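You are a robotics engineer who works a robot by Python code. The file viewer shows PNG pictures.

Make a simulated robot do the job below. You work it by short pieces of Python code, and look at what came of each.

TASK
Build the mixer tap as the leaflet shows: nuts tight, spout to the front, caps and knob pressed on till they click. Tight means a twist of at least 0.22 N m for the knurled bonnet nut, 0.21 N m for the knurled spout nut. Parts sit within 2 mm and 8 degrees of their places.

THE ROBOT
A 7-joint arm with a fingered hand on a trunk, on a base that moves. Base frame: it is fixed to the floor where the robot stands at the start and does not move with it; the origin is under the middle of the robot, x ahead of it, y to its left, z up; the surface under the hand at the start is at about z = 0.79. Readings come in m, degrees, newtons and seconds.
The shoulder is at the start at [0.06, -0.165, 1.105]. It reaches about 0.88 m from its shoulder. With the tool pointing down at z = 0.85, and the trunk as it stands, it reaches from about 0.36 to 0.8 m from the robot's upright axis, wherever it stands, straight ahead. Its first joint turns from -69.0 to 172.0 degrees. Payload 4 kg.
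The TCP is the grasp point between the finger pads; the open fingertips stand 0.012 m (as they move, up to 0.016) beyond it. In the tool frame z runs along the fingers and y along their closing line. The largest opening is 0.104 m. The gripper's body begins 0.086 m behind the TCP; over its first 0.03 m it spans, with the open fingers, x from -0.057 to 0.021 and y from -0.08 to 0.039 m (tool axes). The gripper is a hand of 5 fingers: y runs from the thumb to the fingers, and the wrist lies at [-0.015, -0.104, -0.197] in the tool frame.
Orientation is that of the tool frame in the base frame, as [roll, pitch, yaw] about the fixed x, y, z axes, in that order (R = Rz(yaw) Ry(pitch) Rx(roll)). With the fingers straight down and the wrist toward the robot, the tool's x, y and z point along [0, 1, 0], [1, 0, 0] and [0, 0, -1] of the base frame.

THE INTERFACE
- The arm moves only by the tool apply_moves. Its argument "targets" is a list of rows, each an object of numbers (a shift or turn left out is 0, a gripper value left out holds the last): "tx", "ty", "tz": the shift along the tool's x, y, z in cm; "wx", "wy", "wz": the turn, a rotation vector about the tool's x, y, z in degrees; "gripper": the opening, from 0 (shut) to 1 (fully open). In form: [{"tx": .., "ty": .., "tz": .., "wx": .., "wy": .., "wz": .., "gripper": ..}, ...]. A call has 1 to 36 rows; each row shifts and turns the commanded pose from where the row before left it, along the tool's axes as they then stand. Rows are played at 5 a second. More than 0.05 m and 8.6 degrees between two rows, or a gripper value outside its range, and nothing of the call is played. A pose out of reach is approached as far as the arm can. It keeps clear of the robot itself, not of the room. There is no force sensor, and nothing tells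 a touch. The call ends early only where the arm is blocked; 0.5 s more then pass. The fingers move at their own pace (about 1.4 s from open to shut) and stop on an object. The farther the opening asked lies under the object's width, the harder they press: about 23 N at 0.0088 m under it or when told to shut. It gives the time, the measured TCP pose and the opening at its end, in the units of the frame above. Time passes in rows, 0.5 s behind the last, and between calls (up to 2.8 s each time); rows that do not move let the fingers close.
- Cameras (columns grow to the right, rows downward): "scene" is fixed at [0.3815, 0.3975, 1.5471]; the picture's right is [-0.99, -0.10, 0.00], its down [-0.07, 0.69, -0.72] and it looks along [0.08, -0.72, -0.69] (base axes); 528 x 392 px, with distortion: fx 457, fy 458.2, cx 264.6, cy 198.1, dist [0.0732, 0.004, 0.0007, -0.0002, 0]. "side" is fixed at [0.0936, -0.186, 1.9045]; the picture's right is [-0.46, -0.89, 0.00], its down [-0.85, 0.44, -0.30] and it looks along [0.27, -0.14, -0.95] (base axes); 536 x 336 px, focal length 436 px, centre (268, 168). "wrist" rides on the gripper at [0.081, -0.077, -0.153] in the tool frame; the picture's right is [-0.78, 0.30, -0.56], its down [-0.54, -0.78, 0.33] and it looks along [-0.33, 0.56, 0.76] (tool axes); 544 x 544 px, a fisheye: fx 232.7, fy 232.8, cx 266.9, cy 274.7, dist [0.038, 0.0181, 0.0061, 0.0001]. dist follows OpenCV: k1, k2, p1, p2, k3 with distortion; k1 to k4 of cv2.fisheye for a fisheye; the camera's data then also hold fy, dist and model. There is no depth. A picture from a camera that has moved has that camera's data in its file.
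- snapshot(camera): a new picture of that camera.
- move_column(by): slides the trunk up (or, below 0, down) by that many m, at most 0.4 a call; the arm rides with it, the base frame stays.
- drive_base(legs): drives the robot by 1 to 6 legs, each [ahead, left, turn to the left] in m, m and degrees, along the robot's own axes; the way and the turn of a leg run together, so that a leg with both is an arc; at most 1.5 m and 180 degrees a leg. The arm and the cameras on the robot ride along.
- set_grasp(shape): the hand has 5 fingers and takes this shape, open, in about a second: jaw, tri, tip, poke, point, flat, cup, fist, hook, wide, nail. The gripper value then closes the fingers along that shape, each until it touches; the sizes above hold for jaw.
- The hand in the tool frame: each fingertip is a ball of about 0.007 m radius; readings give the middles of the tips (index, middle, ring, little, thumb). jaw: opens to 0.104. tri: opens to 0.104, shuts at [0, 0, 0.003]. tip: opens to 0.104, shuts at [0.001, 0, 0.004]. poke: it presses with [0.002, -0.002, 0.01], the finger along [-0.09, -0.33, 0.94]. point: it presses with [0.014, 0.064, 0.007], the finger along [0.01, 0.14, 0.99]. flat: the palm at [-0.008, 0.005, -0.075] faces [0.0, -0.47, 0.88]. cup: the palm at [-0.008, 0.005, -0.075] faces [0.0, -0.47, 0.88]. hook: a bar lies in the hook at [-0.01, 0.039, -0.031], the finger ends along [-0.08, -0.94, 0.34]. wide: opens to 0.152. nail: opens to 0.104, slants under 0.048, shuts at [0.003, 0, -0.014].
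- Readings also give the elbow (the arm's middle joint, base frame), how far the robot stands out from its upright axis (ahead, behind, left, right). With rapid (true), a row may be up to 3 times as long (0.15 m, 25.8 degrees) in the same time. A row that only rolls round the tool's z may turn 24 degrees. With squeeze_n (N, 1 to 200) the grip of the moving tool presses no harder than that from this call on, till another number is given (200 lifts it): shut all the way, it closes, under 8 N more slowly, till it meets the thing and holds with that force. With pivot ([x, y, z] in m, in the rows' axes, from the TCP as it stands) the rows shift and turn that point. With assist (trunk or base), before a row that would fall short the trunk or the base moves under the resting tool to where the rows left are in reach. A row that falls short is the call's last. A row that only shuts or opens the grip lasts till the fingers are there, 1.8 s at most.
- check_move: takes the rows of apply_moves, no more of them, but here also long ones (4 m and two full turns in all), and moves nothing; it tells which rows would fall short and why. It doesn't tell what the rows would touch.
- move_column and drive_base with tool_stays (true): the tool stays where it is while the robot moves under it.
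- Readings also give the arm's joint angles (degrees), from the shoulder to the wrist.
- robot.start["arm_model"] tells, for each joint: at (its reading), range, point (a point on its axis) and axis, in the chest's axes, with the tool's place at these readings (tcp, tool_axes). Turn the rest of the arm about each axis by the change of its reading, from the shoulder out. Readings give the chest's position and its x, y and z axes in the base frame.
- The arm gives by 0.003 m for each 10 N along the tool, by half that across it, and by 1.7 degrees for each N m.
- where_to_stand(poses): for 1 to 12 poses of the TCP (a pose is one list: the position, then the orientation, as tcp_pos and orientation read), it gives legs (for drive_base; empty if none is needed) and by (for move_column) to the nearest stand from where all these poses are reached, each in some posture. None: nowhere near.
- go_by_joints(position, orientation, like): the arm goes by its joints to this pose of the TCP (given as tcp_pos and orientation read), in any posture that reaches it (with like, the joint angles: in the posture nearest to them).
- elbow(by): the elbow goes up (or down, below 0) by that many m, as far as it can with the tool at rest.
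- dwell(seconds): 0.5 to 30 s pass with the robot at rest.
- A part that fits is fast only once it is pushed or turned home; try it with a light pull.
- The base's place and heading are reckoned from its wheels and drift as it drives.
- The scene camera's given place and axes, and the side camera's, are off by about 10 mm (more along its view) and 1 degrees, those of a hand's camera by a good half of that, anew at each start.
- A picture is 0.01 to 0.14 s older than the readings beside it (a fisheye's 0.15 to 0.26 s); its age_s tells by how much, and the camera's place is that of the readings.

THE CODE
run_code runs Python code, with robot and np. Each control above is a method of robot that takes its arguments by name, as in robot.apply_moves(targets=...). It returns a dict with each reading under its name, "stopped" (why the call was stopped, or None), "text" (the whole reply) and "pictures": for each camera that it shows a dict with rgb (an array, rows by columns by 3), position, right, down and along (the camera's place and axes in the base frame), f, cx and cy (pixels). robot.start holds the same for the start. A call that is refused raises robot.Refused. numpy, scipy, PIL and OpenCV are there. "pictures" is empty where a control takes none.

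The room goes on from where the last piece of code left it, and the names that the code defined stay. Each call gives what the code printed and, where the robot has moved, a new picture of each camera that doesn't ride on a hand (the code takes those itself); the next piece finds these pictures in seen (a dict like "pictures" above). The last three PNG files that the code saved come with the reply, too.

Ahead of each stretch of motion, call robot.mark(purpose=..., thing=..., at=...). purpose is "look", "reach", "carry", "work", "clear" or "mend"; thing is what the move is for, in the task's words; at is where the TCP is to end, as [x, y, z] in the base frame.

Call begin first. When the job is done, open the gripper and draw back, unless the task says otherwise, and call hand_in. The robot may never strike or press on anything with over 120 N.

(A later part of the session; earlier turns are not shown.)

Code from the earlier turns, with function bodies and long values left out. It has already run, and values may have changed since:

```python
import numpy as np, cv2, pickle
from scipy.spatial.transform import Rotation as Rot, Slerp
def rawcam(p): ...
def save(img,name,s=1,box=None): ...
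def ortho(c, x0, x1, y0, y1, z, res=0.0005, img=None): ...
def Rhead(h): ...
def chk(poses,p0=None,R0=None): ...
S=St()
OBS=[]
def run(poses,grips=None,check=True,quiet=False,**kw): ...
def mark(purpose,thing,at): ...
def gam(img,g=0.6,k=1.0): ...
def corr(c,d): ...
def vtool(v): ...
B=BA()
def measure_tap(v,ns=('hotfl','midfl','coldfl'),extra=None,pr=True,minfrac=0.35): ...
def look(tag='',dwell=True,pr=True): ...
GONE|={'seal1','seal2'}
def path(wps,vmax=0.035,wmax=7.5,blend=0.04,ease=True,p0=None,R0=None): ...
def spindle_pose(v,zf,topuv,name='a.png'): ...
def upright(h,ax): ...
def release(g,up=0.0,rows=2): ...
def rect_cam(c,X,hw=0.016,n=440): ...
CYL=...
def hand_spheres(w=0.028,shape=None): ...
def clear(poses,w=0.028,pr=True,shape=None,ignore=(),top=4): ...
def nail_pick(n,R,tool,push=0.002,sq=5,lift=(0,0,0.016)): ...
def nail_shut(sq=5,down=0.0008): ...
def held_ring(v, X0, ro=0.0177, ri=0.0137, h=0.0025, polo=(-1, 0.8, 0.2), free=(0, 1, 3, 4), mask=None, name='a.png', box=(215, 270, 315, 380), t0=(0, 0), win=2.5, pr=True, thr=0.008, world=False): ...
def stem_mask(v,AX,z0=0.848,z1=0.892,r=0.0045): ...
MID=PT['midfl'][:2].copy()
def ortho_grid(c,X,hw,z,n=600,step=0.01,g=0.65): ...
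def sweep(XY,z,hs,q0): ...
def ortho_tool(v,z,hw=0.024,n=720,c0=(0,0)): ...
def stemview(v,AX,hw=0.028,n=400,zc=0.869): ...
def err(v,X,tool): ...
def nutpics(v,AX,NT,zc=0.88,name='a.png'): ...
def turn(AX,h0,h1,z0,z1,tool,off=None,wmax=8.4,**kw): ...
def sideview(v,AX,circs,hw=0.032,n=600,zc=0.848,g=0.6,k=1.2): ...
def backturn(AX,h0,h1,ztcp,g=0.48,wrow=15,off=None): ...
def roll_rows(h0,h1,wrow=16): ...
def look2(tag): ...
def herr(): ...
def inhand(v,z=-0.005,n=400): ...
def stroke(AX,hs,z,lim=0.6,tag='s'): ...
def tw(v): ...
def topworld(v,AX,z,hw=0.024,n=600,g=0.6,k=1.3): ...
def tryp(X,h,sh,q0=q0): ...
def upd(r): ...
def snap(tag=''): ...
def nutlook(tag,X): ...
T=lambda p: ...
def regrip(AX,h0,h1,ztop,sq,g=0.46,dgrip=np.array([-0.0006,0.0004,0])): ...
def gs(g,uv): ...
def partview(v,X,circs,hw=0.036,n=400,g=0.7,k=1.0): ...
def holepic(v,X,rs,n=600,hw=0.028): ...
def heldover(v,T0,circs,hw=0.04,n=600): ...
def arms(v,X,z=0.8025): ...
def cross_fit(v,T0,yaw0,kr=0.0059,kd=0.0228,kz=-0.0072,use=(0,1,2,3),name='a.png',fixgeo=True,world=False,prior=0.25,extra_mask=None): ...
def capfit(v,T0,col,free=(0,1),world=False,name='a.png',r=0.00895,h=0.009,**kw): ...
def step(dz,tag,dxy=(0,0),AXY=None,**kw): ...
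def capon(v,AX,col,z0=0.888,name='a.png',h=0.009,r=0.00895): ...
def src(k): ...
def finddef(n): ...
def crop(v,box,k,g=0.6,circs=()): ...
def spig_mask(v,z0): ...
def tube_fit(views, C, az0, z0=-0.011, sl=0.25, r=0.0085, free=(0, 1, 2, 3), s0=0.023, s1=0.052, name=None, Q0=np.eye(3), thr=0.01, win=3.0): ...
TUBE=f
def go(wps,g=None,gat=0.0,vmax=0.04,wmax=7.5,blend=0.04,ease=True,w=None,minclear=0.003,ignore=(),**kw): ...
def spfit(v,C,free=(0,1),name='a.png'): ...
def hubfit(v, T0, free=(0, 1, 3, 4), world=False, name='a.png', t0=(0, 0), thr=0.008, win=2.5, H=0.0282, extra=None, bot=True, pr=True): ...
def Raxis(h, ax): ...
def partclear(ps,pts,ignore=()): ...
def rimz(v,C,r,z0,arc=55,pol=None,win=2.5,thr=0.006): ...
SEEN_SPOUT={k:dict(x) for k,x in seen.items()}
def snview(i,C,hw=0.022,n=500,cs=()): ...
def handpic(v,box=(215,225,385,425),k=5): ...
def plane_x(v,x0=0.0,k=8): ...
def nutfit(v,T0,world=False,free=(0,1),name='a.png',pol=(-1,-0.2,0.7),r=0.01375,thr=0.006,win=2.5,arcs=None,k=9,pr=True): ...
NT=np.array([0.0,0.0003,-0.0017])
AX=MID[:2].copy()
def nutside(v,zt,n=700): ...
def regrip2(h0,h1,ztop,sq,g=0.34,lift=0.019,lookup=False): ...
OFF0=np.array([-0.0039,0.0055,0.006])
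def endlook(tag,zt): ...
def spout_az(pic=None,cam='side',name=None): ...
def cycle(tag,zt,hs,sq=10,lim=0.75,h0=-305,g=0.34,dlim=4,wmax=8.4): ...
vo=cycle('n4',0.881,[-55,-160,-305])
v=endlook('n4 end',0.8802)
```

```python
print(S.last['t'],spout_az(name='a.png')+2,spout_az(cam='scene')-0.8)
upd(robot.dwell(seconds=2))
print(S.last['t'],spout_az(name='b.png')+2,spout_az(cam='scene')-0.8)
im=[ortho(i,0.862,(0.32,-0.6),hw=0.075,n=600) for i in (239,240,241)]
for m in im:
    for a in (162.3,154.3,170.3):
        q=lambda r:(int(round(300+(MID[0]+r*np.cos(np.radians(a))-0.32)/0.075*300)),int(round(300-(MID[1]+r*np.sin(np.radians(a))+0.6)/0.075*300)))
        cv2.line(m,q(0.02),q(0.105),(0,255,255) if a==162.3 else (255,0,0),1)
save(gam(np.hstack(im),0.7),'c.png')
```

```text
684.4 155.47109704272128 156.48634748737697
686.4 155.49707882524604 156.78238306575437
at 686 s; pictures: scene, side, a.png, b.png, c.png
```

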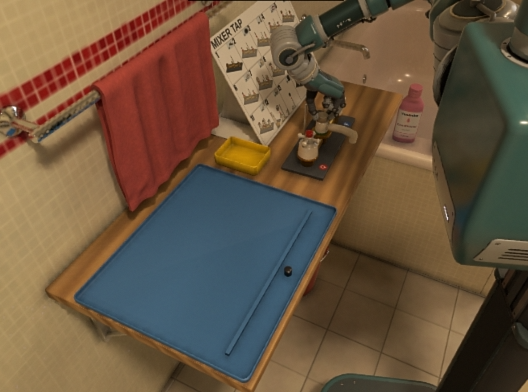

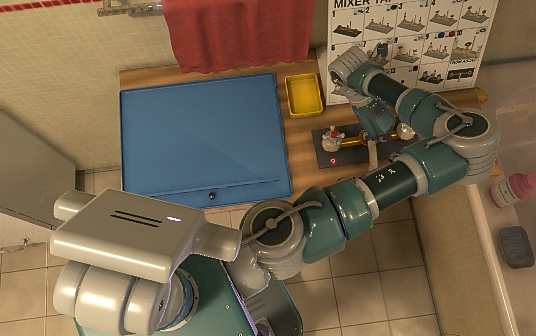

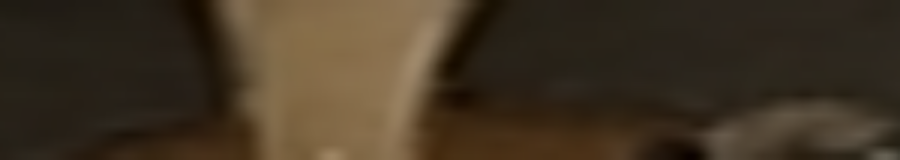

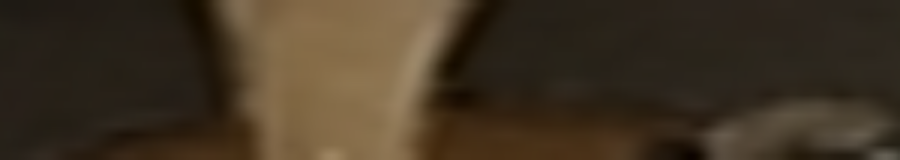

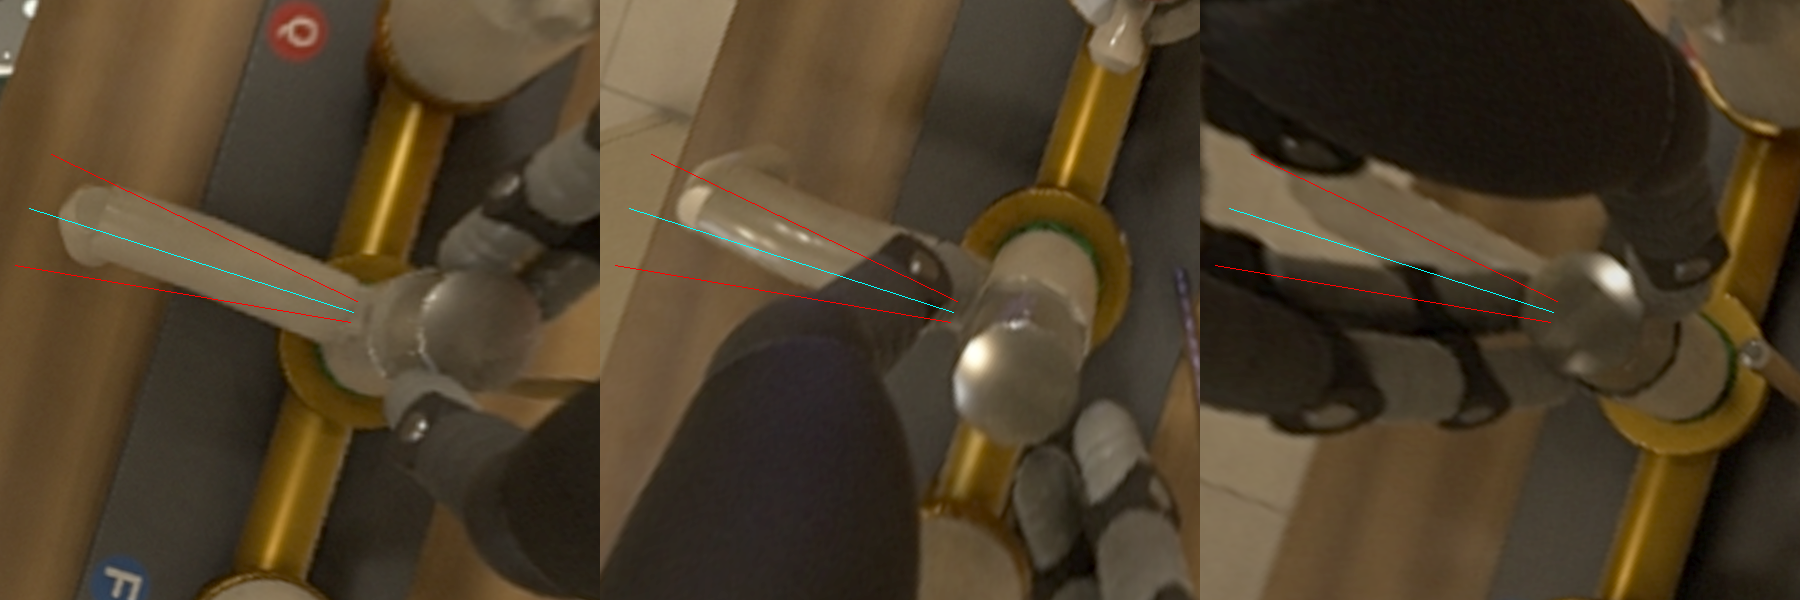

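```python
a0=spout_az()+2; z=0.8795
for a,b in ((-160,-235),(-235,-305)):
    run(turn(AX,a,b,z,z-0.0003,NT),quiet=True); z-=0.0003; az=spout_az()+2.0; S.h=b
    print(b,'twist %.2f spout %.1f %.1f'%(herr(),az,spout_az(cam='scene')-0.8),np.round(np.array(S.last['fingertips'])[[0,1,4]]*1000,1).tolist())
    if herr()>0.75 or abs(az-a0)>12: break
def endlook(tag,zt,az0=None):
    v=look2(tag); p,Rv=vtool(v); print('twist %.2f'%herr(),tw(v),'give',(S.off*1000).round(1),'tcp',p.round(4),(OBS[v]['tips'][[0,1,4]]*1000).round(1).tolist())
    f=nutfit(v,np.r_[AX,zt],world=True,free=(2,5),pol=None,name=None)
    t=tube_fit([v],np.r_[MID[:2],0.865],spout_az()+2 if az0 is None else az0,TUBE['z0'],TUBE['sl'],TUBE['r'],free=(0,),name='c.png',win=4)
    return v
v=endlook('n4 end2',0.8802)
save(np.hstack([nutside(239,0.881),nutside(v,0.8802)]),'b.png')
```

```text
-235 twist 0.33 spout 152.3 154.0 [[8.9, 16.0, 4.8], [-9.4, 14.3, 4.9], [1.3, -18.5, 3.6]]
-305 twist -0.17 spout 148.8 154.7 [[8.9, 16.0, 4.8], [-9.1, 15.9, 4.1], [0.0, -19.6, 3.5]]
obs 242 n4 end2
view 242 n 15 med 0.05 true-read [-1.37  0.72 -0.01] [0.11 0.04 0.02] true-cmd [-3.25  6.    9.39] {'C': [-0.1, -0.1]}
twist -0.17 [ 0.08  0.18 -0.15] give [-3.2  6.   9.4] tcp [ 0.3527 -0.6087  0.8806] [[8.9, 16.0, 4.8], [-9.1, 15.9, 4.1], [0.0, -19.6, 3.5]]
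nut top [ 0.3522 -0.609   0.8806] tool [ 0.25 -0.49 -0.04] tilt [0. 0.] r 13.83 med 0.23 n 45
{'az': 147.7634, 'z0': -0.0112, 'sl': 0.1564, 'r': 0.0092, 'med': 0.2747, 'n': 28.0}
at 692 s; pictures: scene, side, c.png, b.png
```

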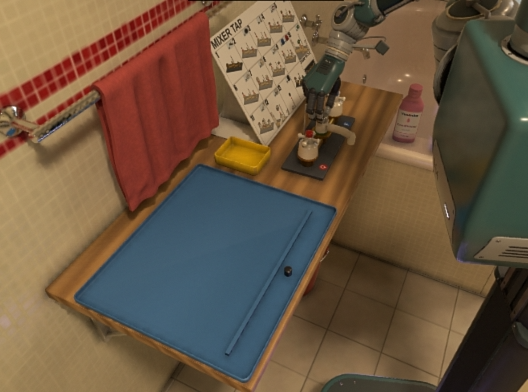

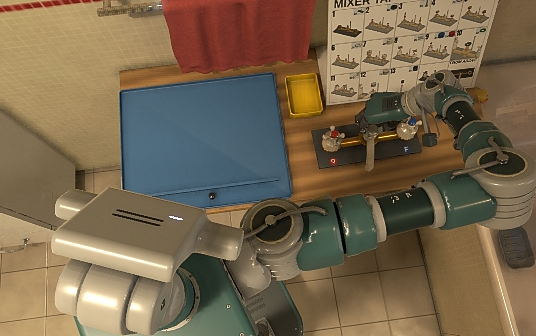

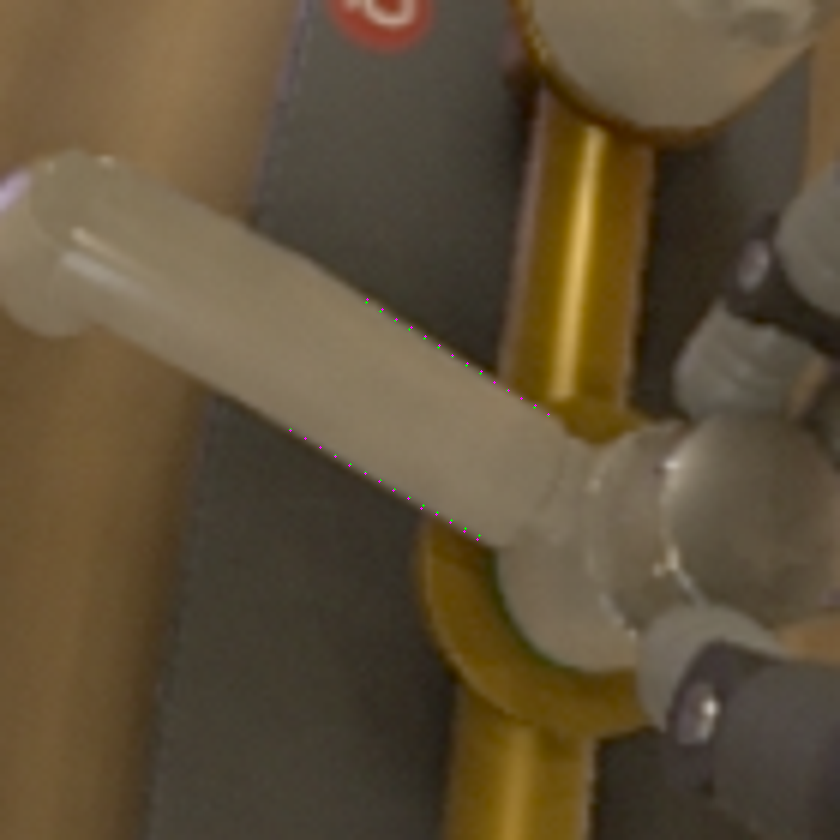

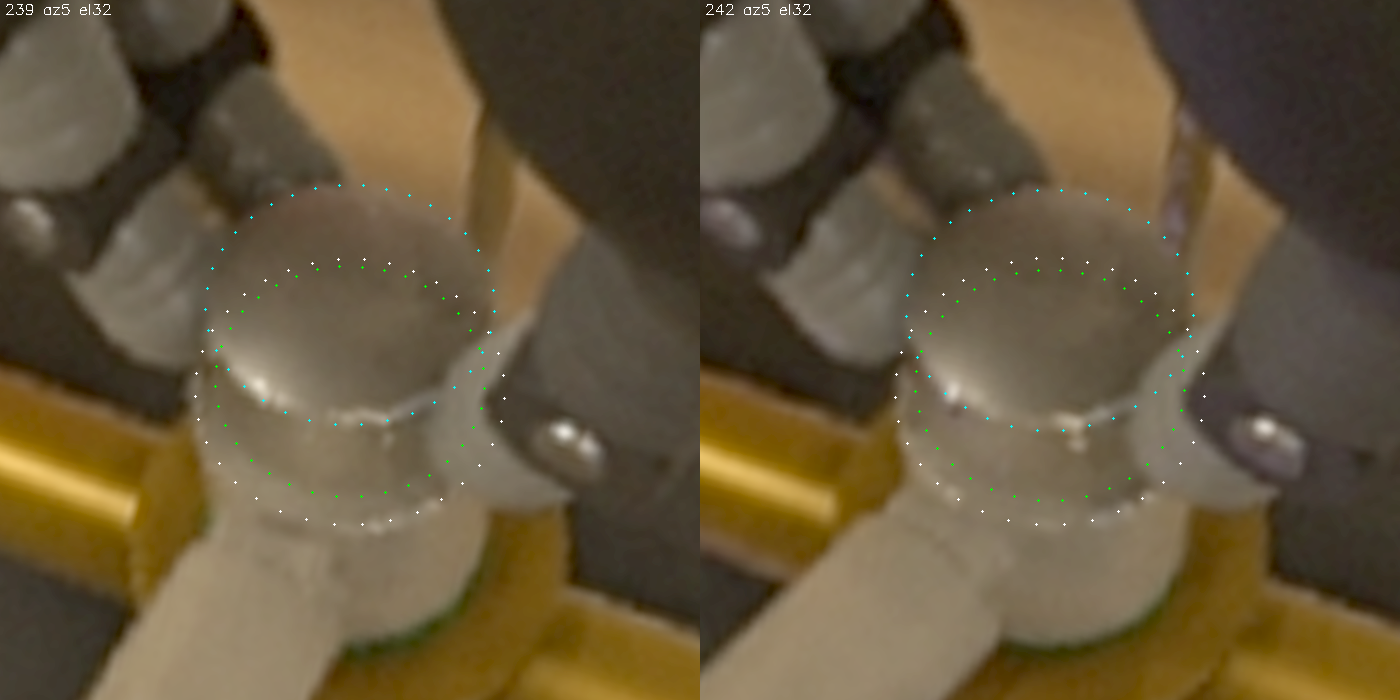

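```python
OFF0=np.array([-0.0039,0.0058,0.0085])
regrip2(-305,-55,0.8803,22,lookup=True)
v=look('n5 open'); p,Rv=vtool(v); print('give',S.off*1000,'tcp',p)
f=nutfit(v,np.r_[AX,0.8803],world=True,free=(2,5),pol=None,name=None); print(spout_az()+2)
save(np.hstack([nutside(240,0.8811),nutside(v,0.8803)]),'b.png')
```

```text
{'hub': (0.0056, 'tipT'), 'arm0': (0.0075, 'tipT'), 'rod': (0.0087, 'IP')}
obs 243 n5 open
view 243 n 67 med 0.05 true-read [ 0.55  0.66 -1.82] [-0.01  0.02 -0.08] true-cmd [-3.63  7.25  9.48] {}
give [-3.6338  7.2482  9.4777] tcp [ 0.3523 -0.6073  0.8796]
nut top [ 0.3522 -0.609   0.8802] tool [-1.06  1.33 -0.64] tilt [0. 0.] r 13.73 med 0.23 n 72
156.5989851926344
at 697 s; pictures: scene, side, b.png
```

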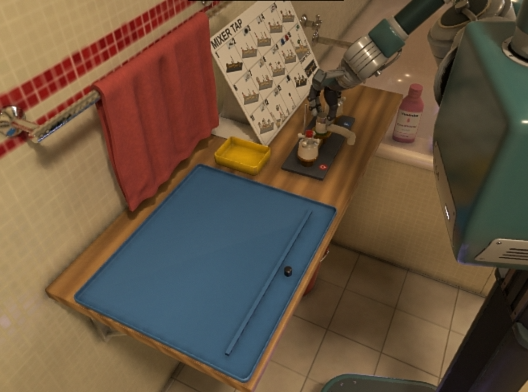

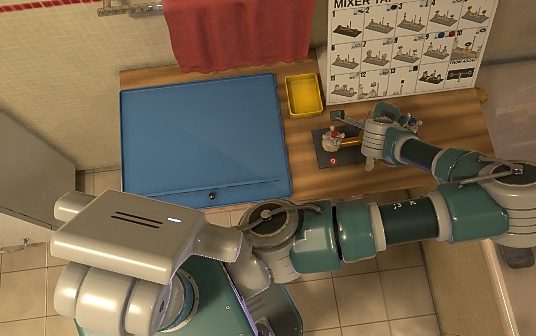

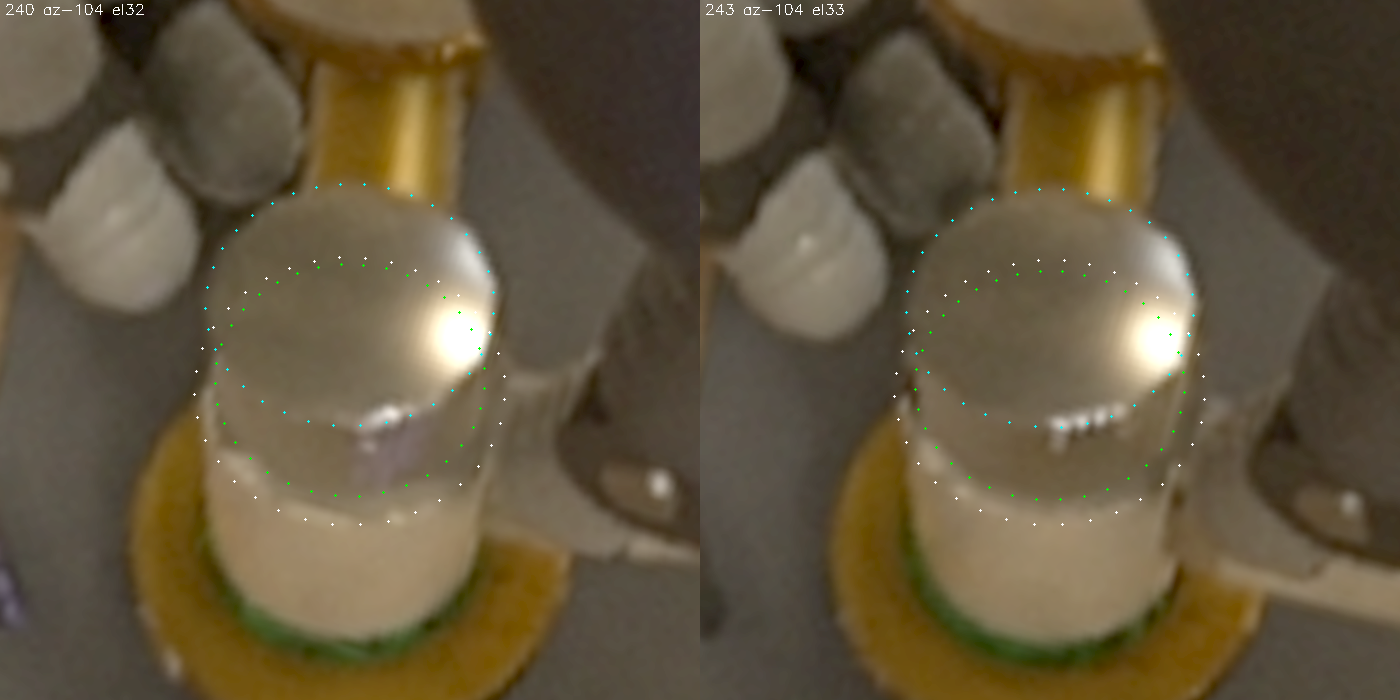

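```python
OFF0=np.array([-0.0037,0.0068,0.0093]); NT=np.array([0.0,0.0002,-0.002])
p2=np.r_[AX,0.8802]-S.R@NT-OFF0
run([(p2,S.R)]*2,[0.0,None],check=False,squeeze_n=22,quiet=True)
print('twist %.2f'%herr(),np.round(np.array(S.last['fingertips'])[[0,1,4]]*1000,1).tolist())
h=-55; z=0.880; vs=[]
for h1 in (-105,-150,-190,-230,-268,-305):
    run(turn(AX,h,h1,z,z-0.00014,NT,wmax=7),quiet=True); h=h1; z-=0.00014; S.h=h
    snap('tight'); vs.append(len(OBS)-1)
    print(h1,'twist %.2f spout %.1f'%(herr(),spout_az()+2),np.round(np.array(S.last['fingertips'])[[0,1,4]]*1000,1).tolist())
    if herr()>0.58: break
v=endlook('n5',0.8795,az0=143)
save(nutside(v,0.8795),'b.png'); save(np.hstack([inhand(i,z=-0.002,n=300) for i in vs[-5:]]),'a.png')
```

```text
twist 0.43 [[9.2, 17.1, 3.3], [-9.3, 16.0, 5.1], [-0.2, -21.1, 2.6]]
obs 244 tight
-105 twist 0.63 spout 147.3 [[9.0, 16.0, 4.2], [-8.1, 14.7, 4.3], [-0.9, -18.1, 2.1]]
obs 245 n5
view 245 n 64 med 0.05 true-read [ 0.43  0.22 -0.25] [-0.   -0.08  0.38] true-cmd [-3.98  6.76  9.19] {}
twist 0.23 [0.02 0.02 0.61] give [-4.   6.8  9.2] tcp [ 0.352  -0.6088  0.8777] [[9.0, 16.0, 4.2], [-8.1, 14.7, 4.3], [-0.9, -18.1, 2.1]]
nut top [ 0.3522 -0.609   0.8801] tool [ 0.25  0.09 -2.34] tilt [0. 0.] r 13.65 med 0.23 n 44
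{'az': 142.169, 'z0': -0.0112, 'sl': 0.1564, 'r': 0.0092, 'med': 0.3195, 'n': 5.0}
at 700 s; pictures: scene, side, c.png, b.png, a.png
```

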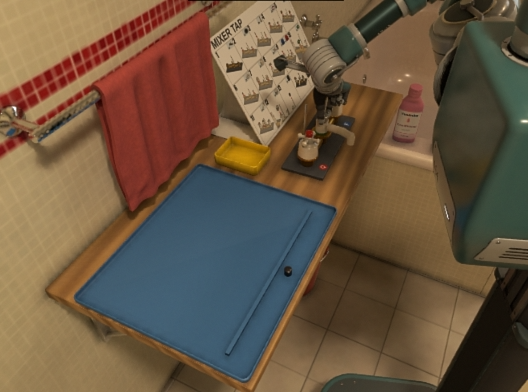

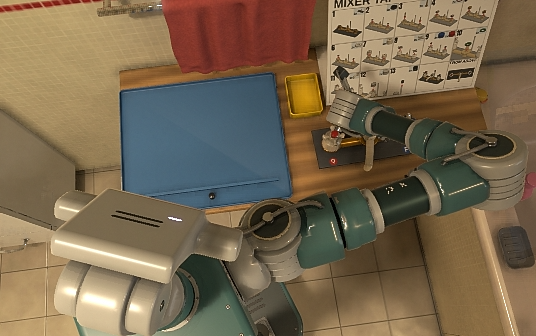

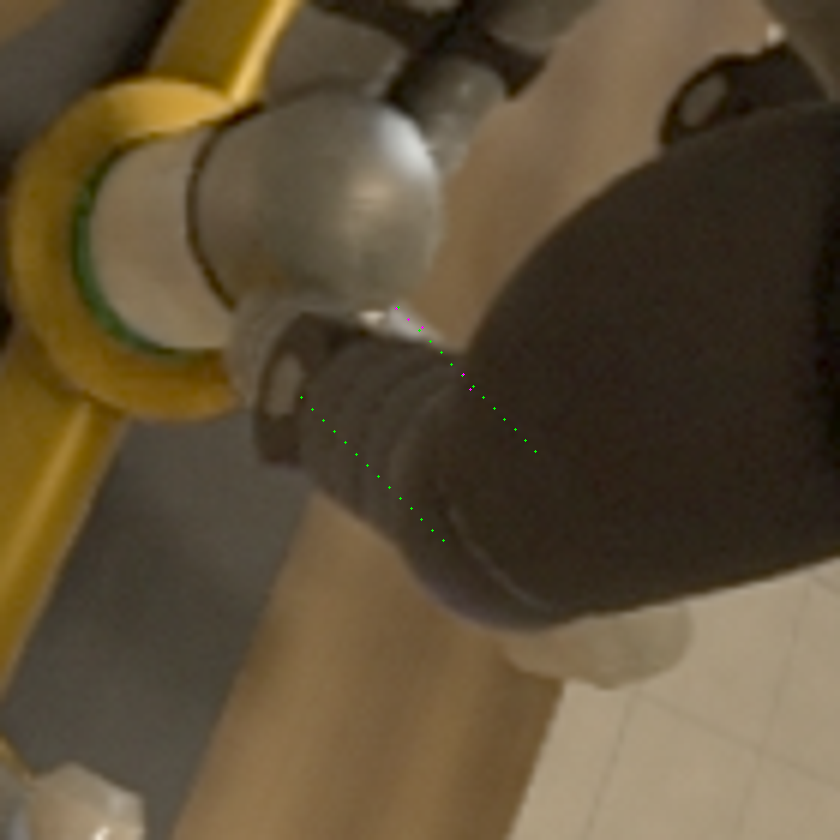

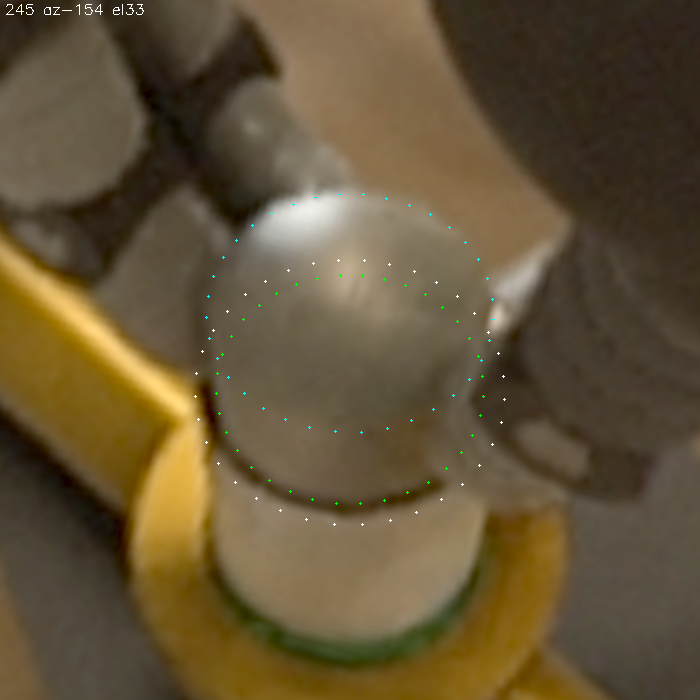

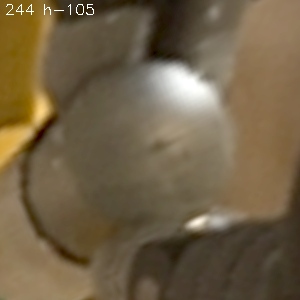

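```python
def twv(i):
    p,Rv=vtool(i); return np.degrees(Rot.from_matrix(Rv@OBS[i]['cR'].T).as_rotvec()).round(2)
for i in range(230,len(OBS)):
    if i!=244: print(i,OBS[i]['tag'],twv(i))
vs=[v]
run(turn(AX,h,-119,z,z,NT,wmax=5),quiet=True); h=-119
v=look('tight'); vs.append(v); print(h,'twist %.2f'%herr(),twv(v),np.round(OBS[v]['tips'][[0,1,4]]*1000,1).tolist(),'spout %.1f'%(spout_az()+2))
save(np.hstack([topworld(i,AX,0.880,hw=0.022,n=600) for i in vs]),'a.png')
```

```text
230 snut over tip [ 0.21 -0.04 -0.01]
231 snut at tip [ 0.19 -0.06 -0.03]
232 snut on tip [ 0.19 -0.   -0.03]
233 snut on thread [ 0.16 -0.12 -0.04]
234 n1 mid [0.2  0.03 0.22]
235 n1 end [ 0.51 -0.09  0.17]
236 n2 open [ 0.23  0.09 -0.08]
237 n2 end [ 0.44 -0.08  0.38]
238 n3 open [ 0.24 -0.    0.26]
239 n3 end [0.29 0.05 0.07]
240 n4 open [ 0.26 -0.21  0.22]
241 n4 end [0.16 0.07 0.5 ]
242 n4 end2 [ 0.08  0.18 -0.15]
243 n5 open [-0.03 -0.12  0.35]
245 n5 [0.02 0.02 0.61]
obs 246 tight
view 246 n 53 med 0.04 true-read [ 0.39 -0.07 -0.32] [-0.03 -0.06  0.01] true-cmd [-4.46  6.59  9.22] {}
-119 twist 0.03 [ 0.11 -0.02  0.04] [[9.9, 14.9, 4.2], [-8.1, 14.7, 4.3], [0.3, -18.4, 2.6]] spout 148.0
at 702 s; pictures: scene, side, a.png
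```

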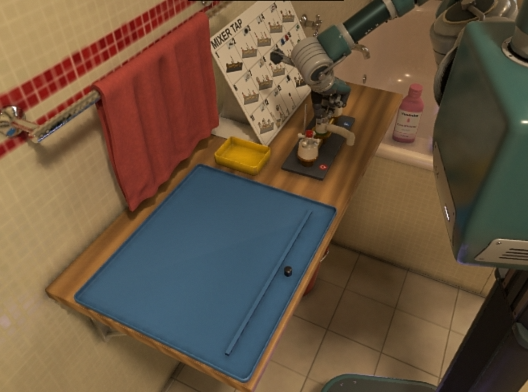

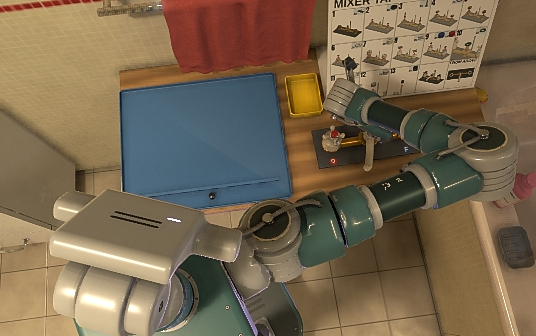

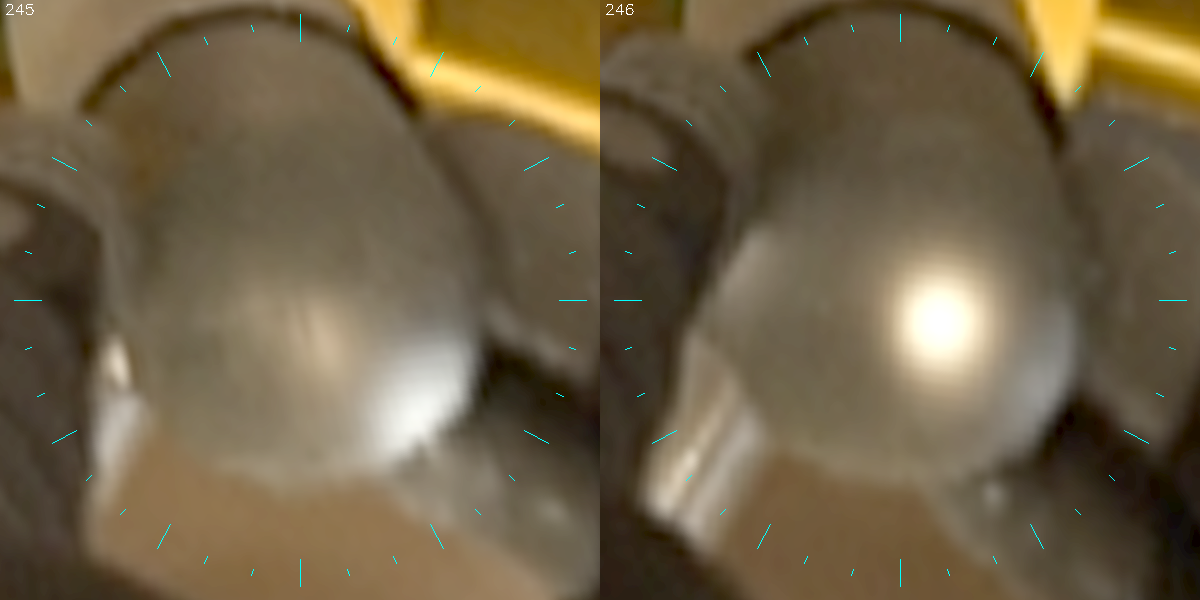

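```python
vs=[]
for h1 in (-175,-235,-305):
    run(turn(AX,h,h1,z,z-0.0002,NT,wmax=7.5),quiet=True); h=h1; z-=0.0002; S.h=h
    snap('tight'); vs.append(len(OBS)-1)
    print(h1,'twist %.2f spout %.1f'%(herr(),spout_az()+2),np.round(np.array(S.last['fingertips'])[[0,1,4]]*1000,1).tolist())
    if herr()>0.62: break
v=endlook('n5',0.8795,az0=145); print(twv(v))
save(nutside(v,0.8795),'b.png'); save(np.hstack([inhand(i,z=-0.002,n=400) for i in vs[-5:]]),'a.png')
```

```text
obs 247 tight
-175 twist 0.33 spout 145.1 [[9.9, 14.9, 4.2], [-8.1, 14.7, 4.3], [0.3, -18.4, 2.6]]
obs 248 tight
-235 twist 0.43 spout 143.3 [[6.3, 6.6, 1.9], [-8.7, 13.7, 3.7], [11.0, 3.0, -4.4]]
obs 249 tight
-305 twist 0.92 spout 140.6 [[5.4, 7.2, 3.6], [-10.7, 9.5, 5.0], [12.1, 4.7, -2.2]]
obs 250 n5
view 250 n 14 med 0.05 true-read [-2.18  1.53 -1.48] [-0.01  0.06  0.04] true-cmd [-4.93 15.63 11.76] {'C': [-0.1, -0.0]}
twist 0.72 [1.58 0.43 0.75] give [-4.9 15.6 11.8] tcp [ 0.3509 -0.6003  0.8797] [[8.1, 7.2, 3.5], [-10.7, 9.5, 5.0], [12.6, 4.8, -3.1]]
nut top [ 0.3522 -0.609   0.8795] tool [-5.99 -6.41  0.01] tilt [0. 0.] r 14.28 med 0.34 n 37
{'az': 139.801, 'z0': -0.0112, 'sl': 0.1564, 'r': 0.0092, 'med': 0.3327, 'n': 27.0}
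[1.58 0.43 0.75]
at 709 s; pictures: scene, side, c.png, b.png, a.png
```

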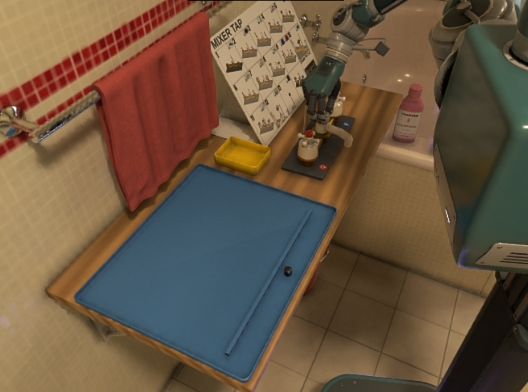

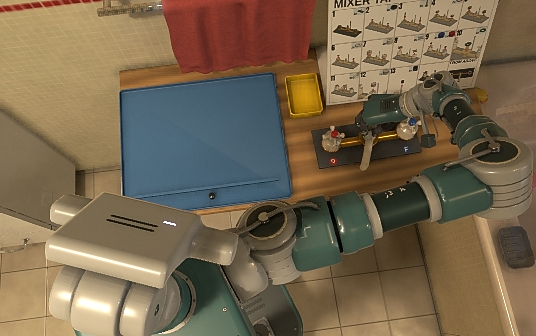

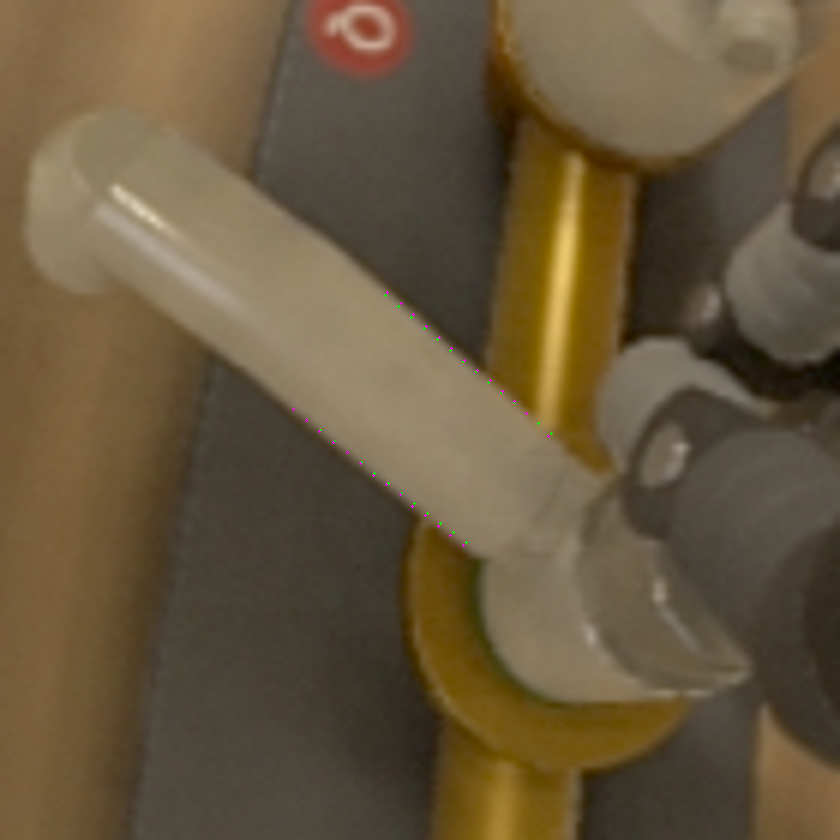

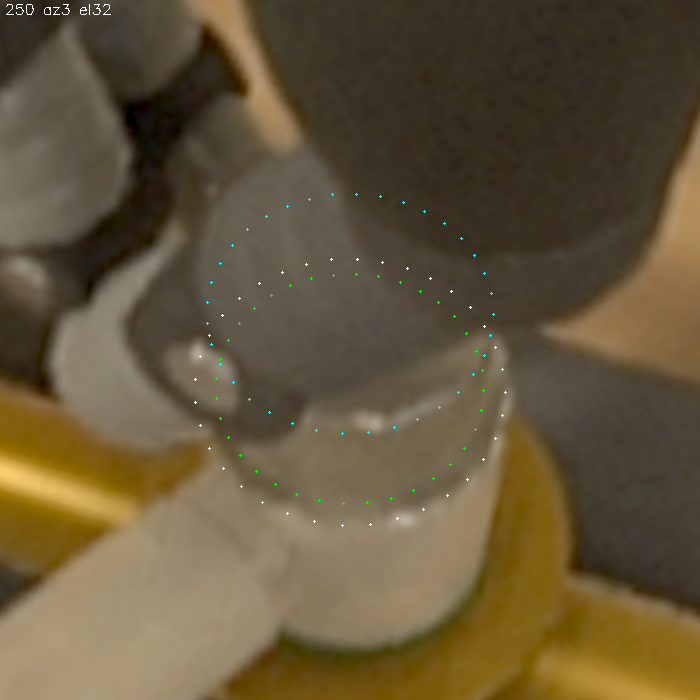

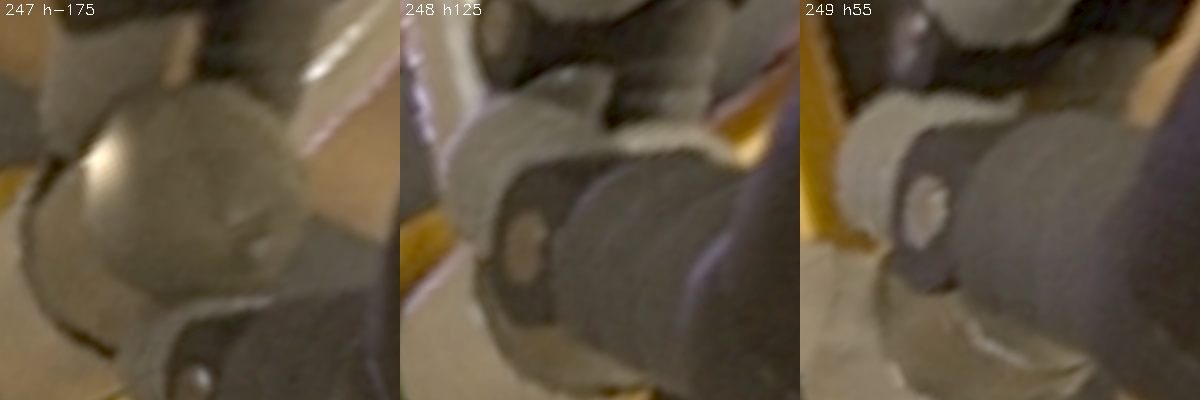

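```python
mark('mend','spout nut',np.r_[MID[:2],0.905])
p0=S.p.copy(); R=S.R.copy()
run([(p0+np.array(d)*1e-3,R) for d in ((-0.5,5,2),(-1,8,5),(-1,8,11),(-1,7,18),(-0.5,4,25),(0,1,29),(0,1,29))],[0.0,None,None,None,None,None,None],check=False,squeeze_n=2)
run([(S.p,R)]*3,[0.5,None,None],check=False,squeeze_n=200)
v=look2('n5 free'); p,Rv=vtool(v); print('give',S.off*1000,'tcp',p,OBS[v]['tips'][[0,1,4]]*1000)
f=nutfit(v,np.r_[AX,0.8795],world=True,free=(2,5),pol=None,name=None)
t=tube_fit([v],np.r_[MID[:2],0.865],140,TUBE['z0'],TUBE['sl'],TUBE['r'],free=(0,),name=None,win=4)
_=measure_tap(v)
save(nutside(v,0.8795),'b.png'); save(gam(OBS[v]['pic']['rgb'],0.7),'a.png',2)
```

```text
t 711.2 tcp [ 0.3517 -0.6067  0.9063] head 55.2 err mm [-4.1  8.2  9.3] deg [ 0.22 -0.03  0.23] w 0.0 stop None
t 712.7 tcp [ 0.3517 -0.6066  0.9062] head 55.1 err mm [-4.1  8.3  9.2] deg [ 0.22 -0.03  0.13] w 0.0514 stop None
obs 251 n5 free
view 251 n 18 med 0.04 true-read [-0.7  -0.81  0.41] [0.04 0.11 0.02] true-cmd [-4.85  7.48  9.65] {'C': [-0.1, -0.1]}
give [-4.8453  7.4795  9.6466] tcp [ 0.351  -0.6074  0.9066] [[  8.4  33.5   4.4]
 [ -9.1  32.5   3.9]
 [ -0.1 -33.6   3. ]]
nut top [ 0.3522 -0.609   0.8801] tool [-2.   -0.6  26.52] tilt [0. 0.] r 13.91 med 0.32 n 72
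{'az': 140.0907, 'z0': -0.0112, 'sl': 0.1564, 'r': 0.0092, 'med': 0.312, 'n': 28.0}
hotfl [-0.03 -0.04] 0.43
midfl [-0.11 -0.01] 0.49
coldfl [-0.73  0.05] 0.57
at 713 s; pictures: scene, side, b.png, a.png
```

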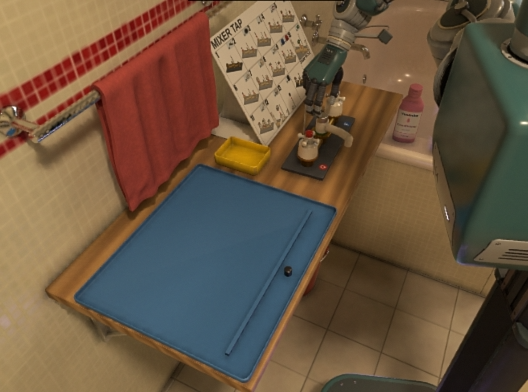

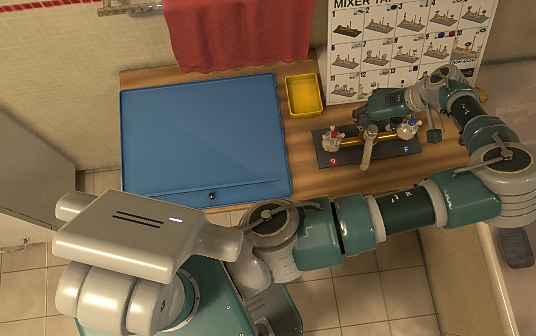

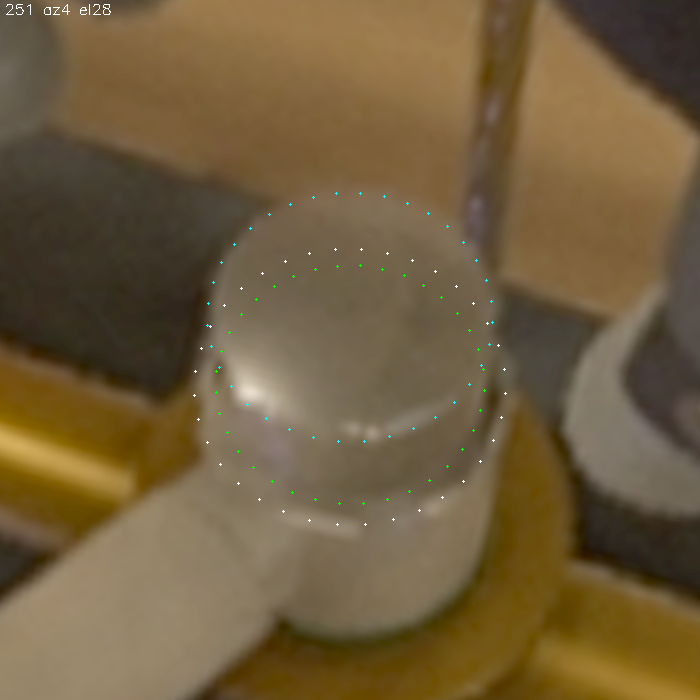

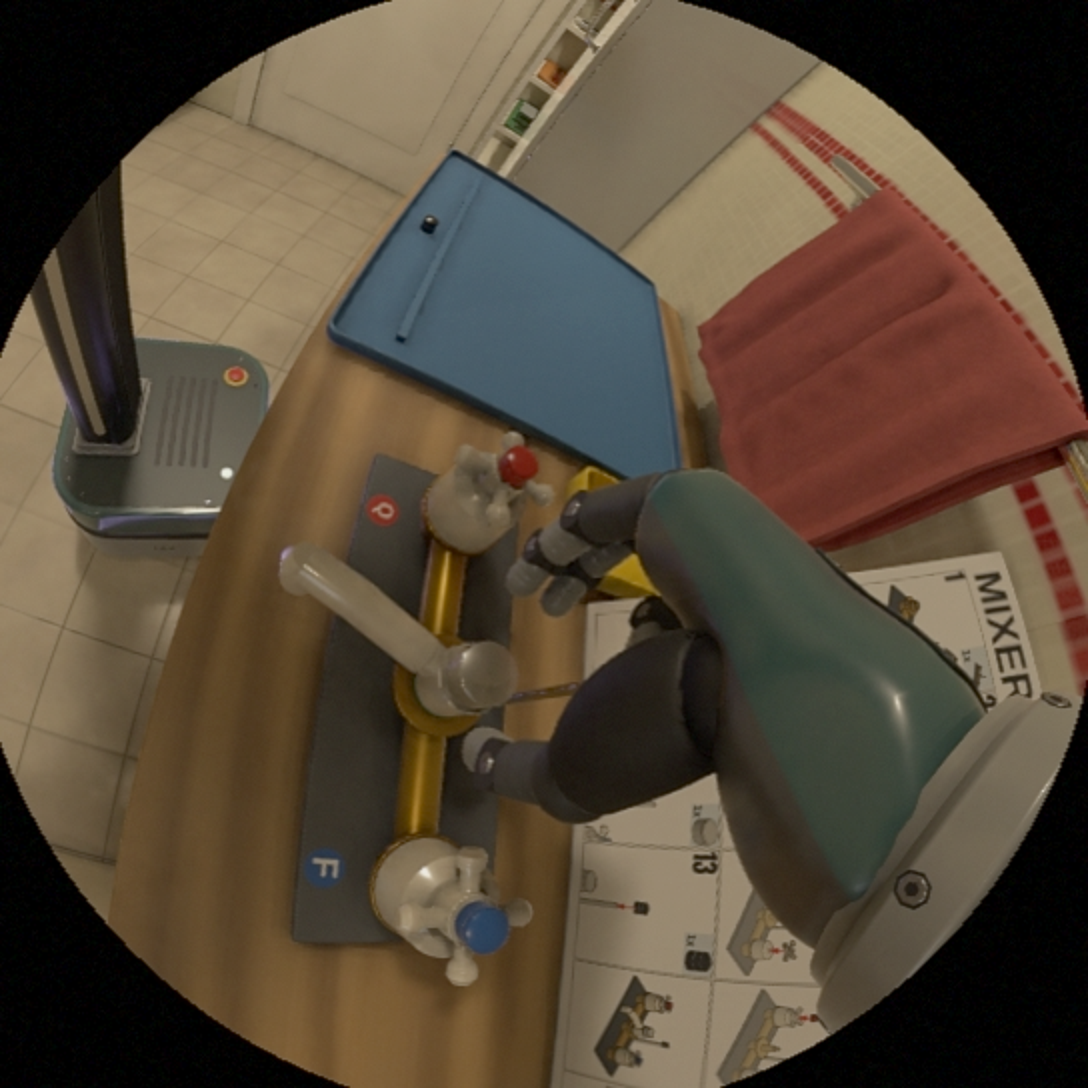

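```python
def armpose(az,z=0.8635,s=0.060):
    return (np.r_[MID[:2]+s*np.array([np.cos(np.radians(az)),np.sin(np.radians(az))]),z]-S.off0,Rhead(az-90-360))
S.off0=np.array([-0.0048,0.0072,0.0092]); S.off=S.off0.copy()
for j in range(7): GONE.add('arm%d'%j)
CYL['snut2']=(MID[0],MID[1],0.014,0.8805)
mark('mend','spout',armpose(140)[0]+S.off0)
p_,Q_=armpose(140)
wps=[(p_+[0.006,-0.005,0.038],Q_),(p_+[0,0,0.018],Q_,0.015)]
ps=path(wps,0.025)+[armpose(a) for a in (140,150,162.3)]; clear([(p+S.off,Q) for p,Q in ps],0.04,top=5); print(chk(ps,S.p,S.R))
go(wps,vmax=0.025,g=0.33,w=0.05,blend=0.015)
v=look2('above arm'); p,Rv=vtool(v); print(S.off*1000,OBS[v]['tips'][[0,1,4]]*1000)
t=tube_fit([v],np.r_[MID[:2],0.865],140,TUBE['z0'],TUBE['sl'],TUBE['r'],free=(0,),name=None,win=4)
print('arm point in tool',Rv.T@(np.r_[MID[:2]+0.06*np.array([np.cos(np.radians(140)),np.sin(np.radians(140))]),0.860]-p)*1000)
save(gam(OBS[v]['pic']['rgb'],0.7),'a.png',2)
```

```text
{'snut2': (0.0184, 'tipT'), 'hotcr': (0.0208, 'PIP1'), 'spigtip': (0.0272, 'tipT'), 'hub': (0.0313, 'tipT'), 'hotsh': (0.0315, 'DIP1')}
every row is in reach
t 714.7 tcp [ 0.3066 -0.5711  0.8832] head 50.4 err mm [-4.5  6.5 10.9] deg [0.35 0.1  0.43] w 0.0345 stop None
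obs 252 above arm
view 252 n 11 med 0.05 true-read [-2.1   1.61  0.55] [ 0.02  0.02 -0.04] true-cmd [-6.27  7.87 11.75] {'C': [-0.1, -0.1]}
[-6.2738  7.8659 11.7522] [[  8.6  23.6   3.3]
 [ -8.6  24.6   4.2]
 [  0.  -24.4   2.7]]
{'az': 139.6065, 'z0': -0.0112, 'sl': 0.1564, 'r': 0.0092, 'med': 0.2104, 'n': 20.0}
arm point in tool [-1.6565  0.34   24.0471]
at 715 s; pictures: scene, side, a.png
```

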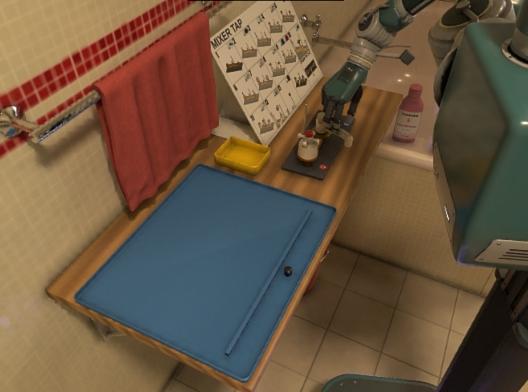

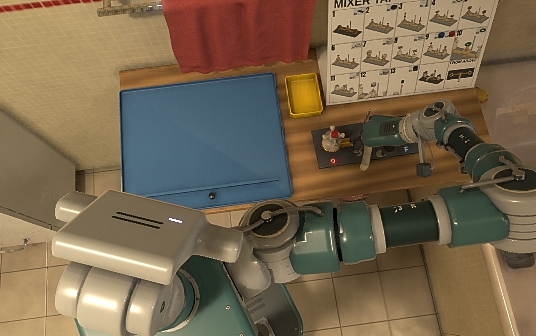

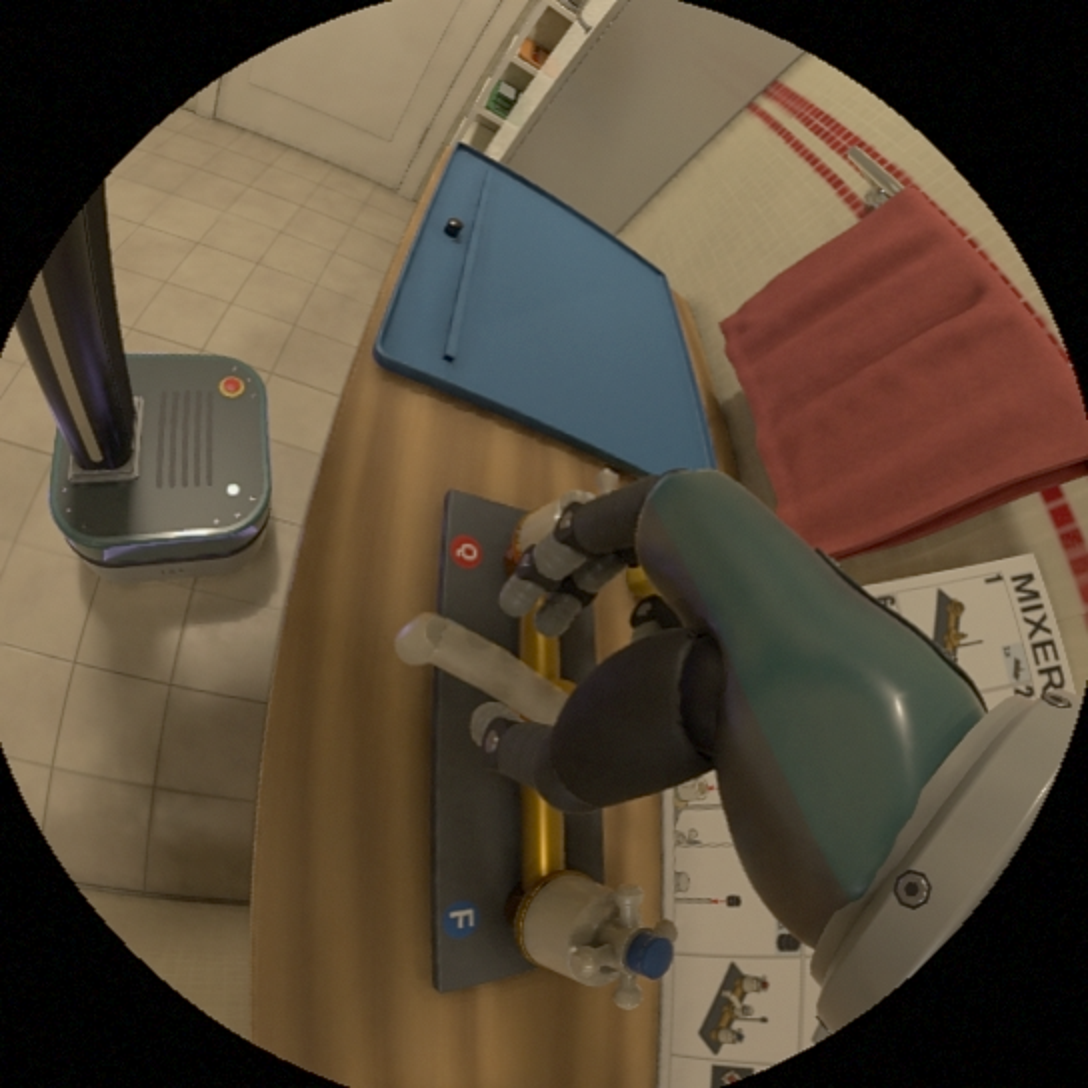

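```python
S.off0=np.array([-0.0057,0.0076,0.0110])
p_,Q_=armpose(139.8)
go([(p_,Q_,0.008)],g=0.25,w=0.03)
run([(S.p,S.R)],[0.0],check=False,squeeze_n=5,quiet=True); print(np.round(np.array(S.last['fingertips'])[[0,1,4]]*1000,1).tolist())
mark('work','spout',armpose(163)[0]+S.off0)
run([armpose(a) for a in (141.5,145,149,153,157,160.5,162.3,163)],check=False)
v=look2('arm swung'); p,Rv=vtool(v); print(S.off*1000,OBS[v]['tips'][[0,1,4]]*1000)
t=tube_fit([v],np.r_[MID[:2],0.865],162,TUBE['z0'],TUBE['sl'],TUBE['r'],free=(0,),name=None,win=4)
m=ortho(v,0.860,(0.32,-0.6),hw=0.075,n=800)
def rays(m,n=800,X=(0.32,-0.6),hw=0.075):
    for a in (162.3,154.3,170.3):
        q=lambda r:(int(round(n/2+(MID[0]+r*np.cos(np.radians(a))-X[0])/hw*n/2)),int(round(n/2-(MID[1]+r*np.sin(np.radians(a))-X[1])/hw*n/2)))
        cv2.line(m,q(0.02),q(0.105),(0,255,255) if a==162.3 else (255,0,0),1)
    return m
save(gam(rays(m),0.7),'a.png')
```

```text
t 716.6 tcp [ 0.3083 -0.5709  0.8618] head 50.5 err mm [-3.8  6.9  9.3] deg [0.35 0.1  0.73] w 0.0258 stop None
[[9.4, 15.3, 3.5], [-9.4, 14.4, 4.0], [0.7, -15.6, 2.8]]
t 719.8 tcp [ 0.301  -0.5892  0.8644] head 73.3 err mm [ 0.5  9.8 11.9] deg [ 0.61 -0.39  0.33] w 0.0179 stop None
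obs 253 arm swung
view 253 n 5 med 0.04 true-read [-1.45 -0.28  0.28] [-0.02  0.01 -0.02] true-cmd [-1.47  9.29 11.68] {}
[-1.473   9.2918 11.6756] [[  9.1  16.3   3.9]
 [ -8.6  17.6   3.7]
 [  1.4 -10.5   0.7]]
{'az': 157.1823, 'z0': -0.0112, 'sl': 0.1564, 'r': 0.0092, 'med': 0.1493, 'n': 8.0}
at 720 s; pictures: scene, side, a.png
```

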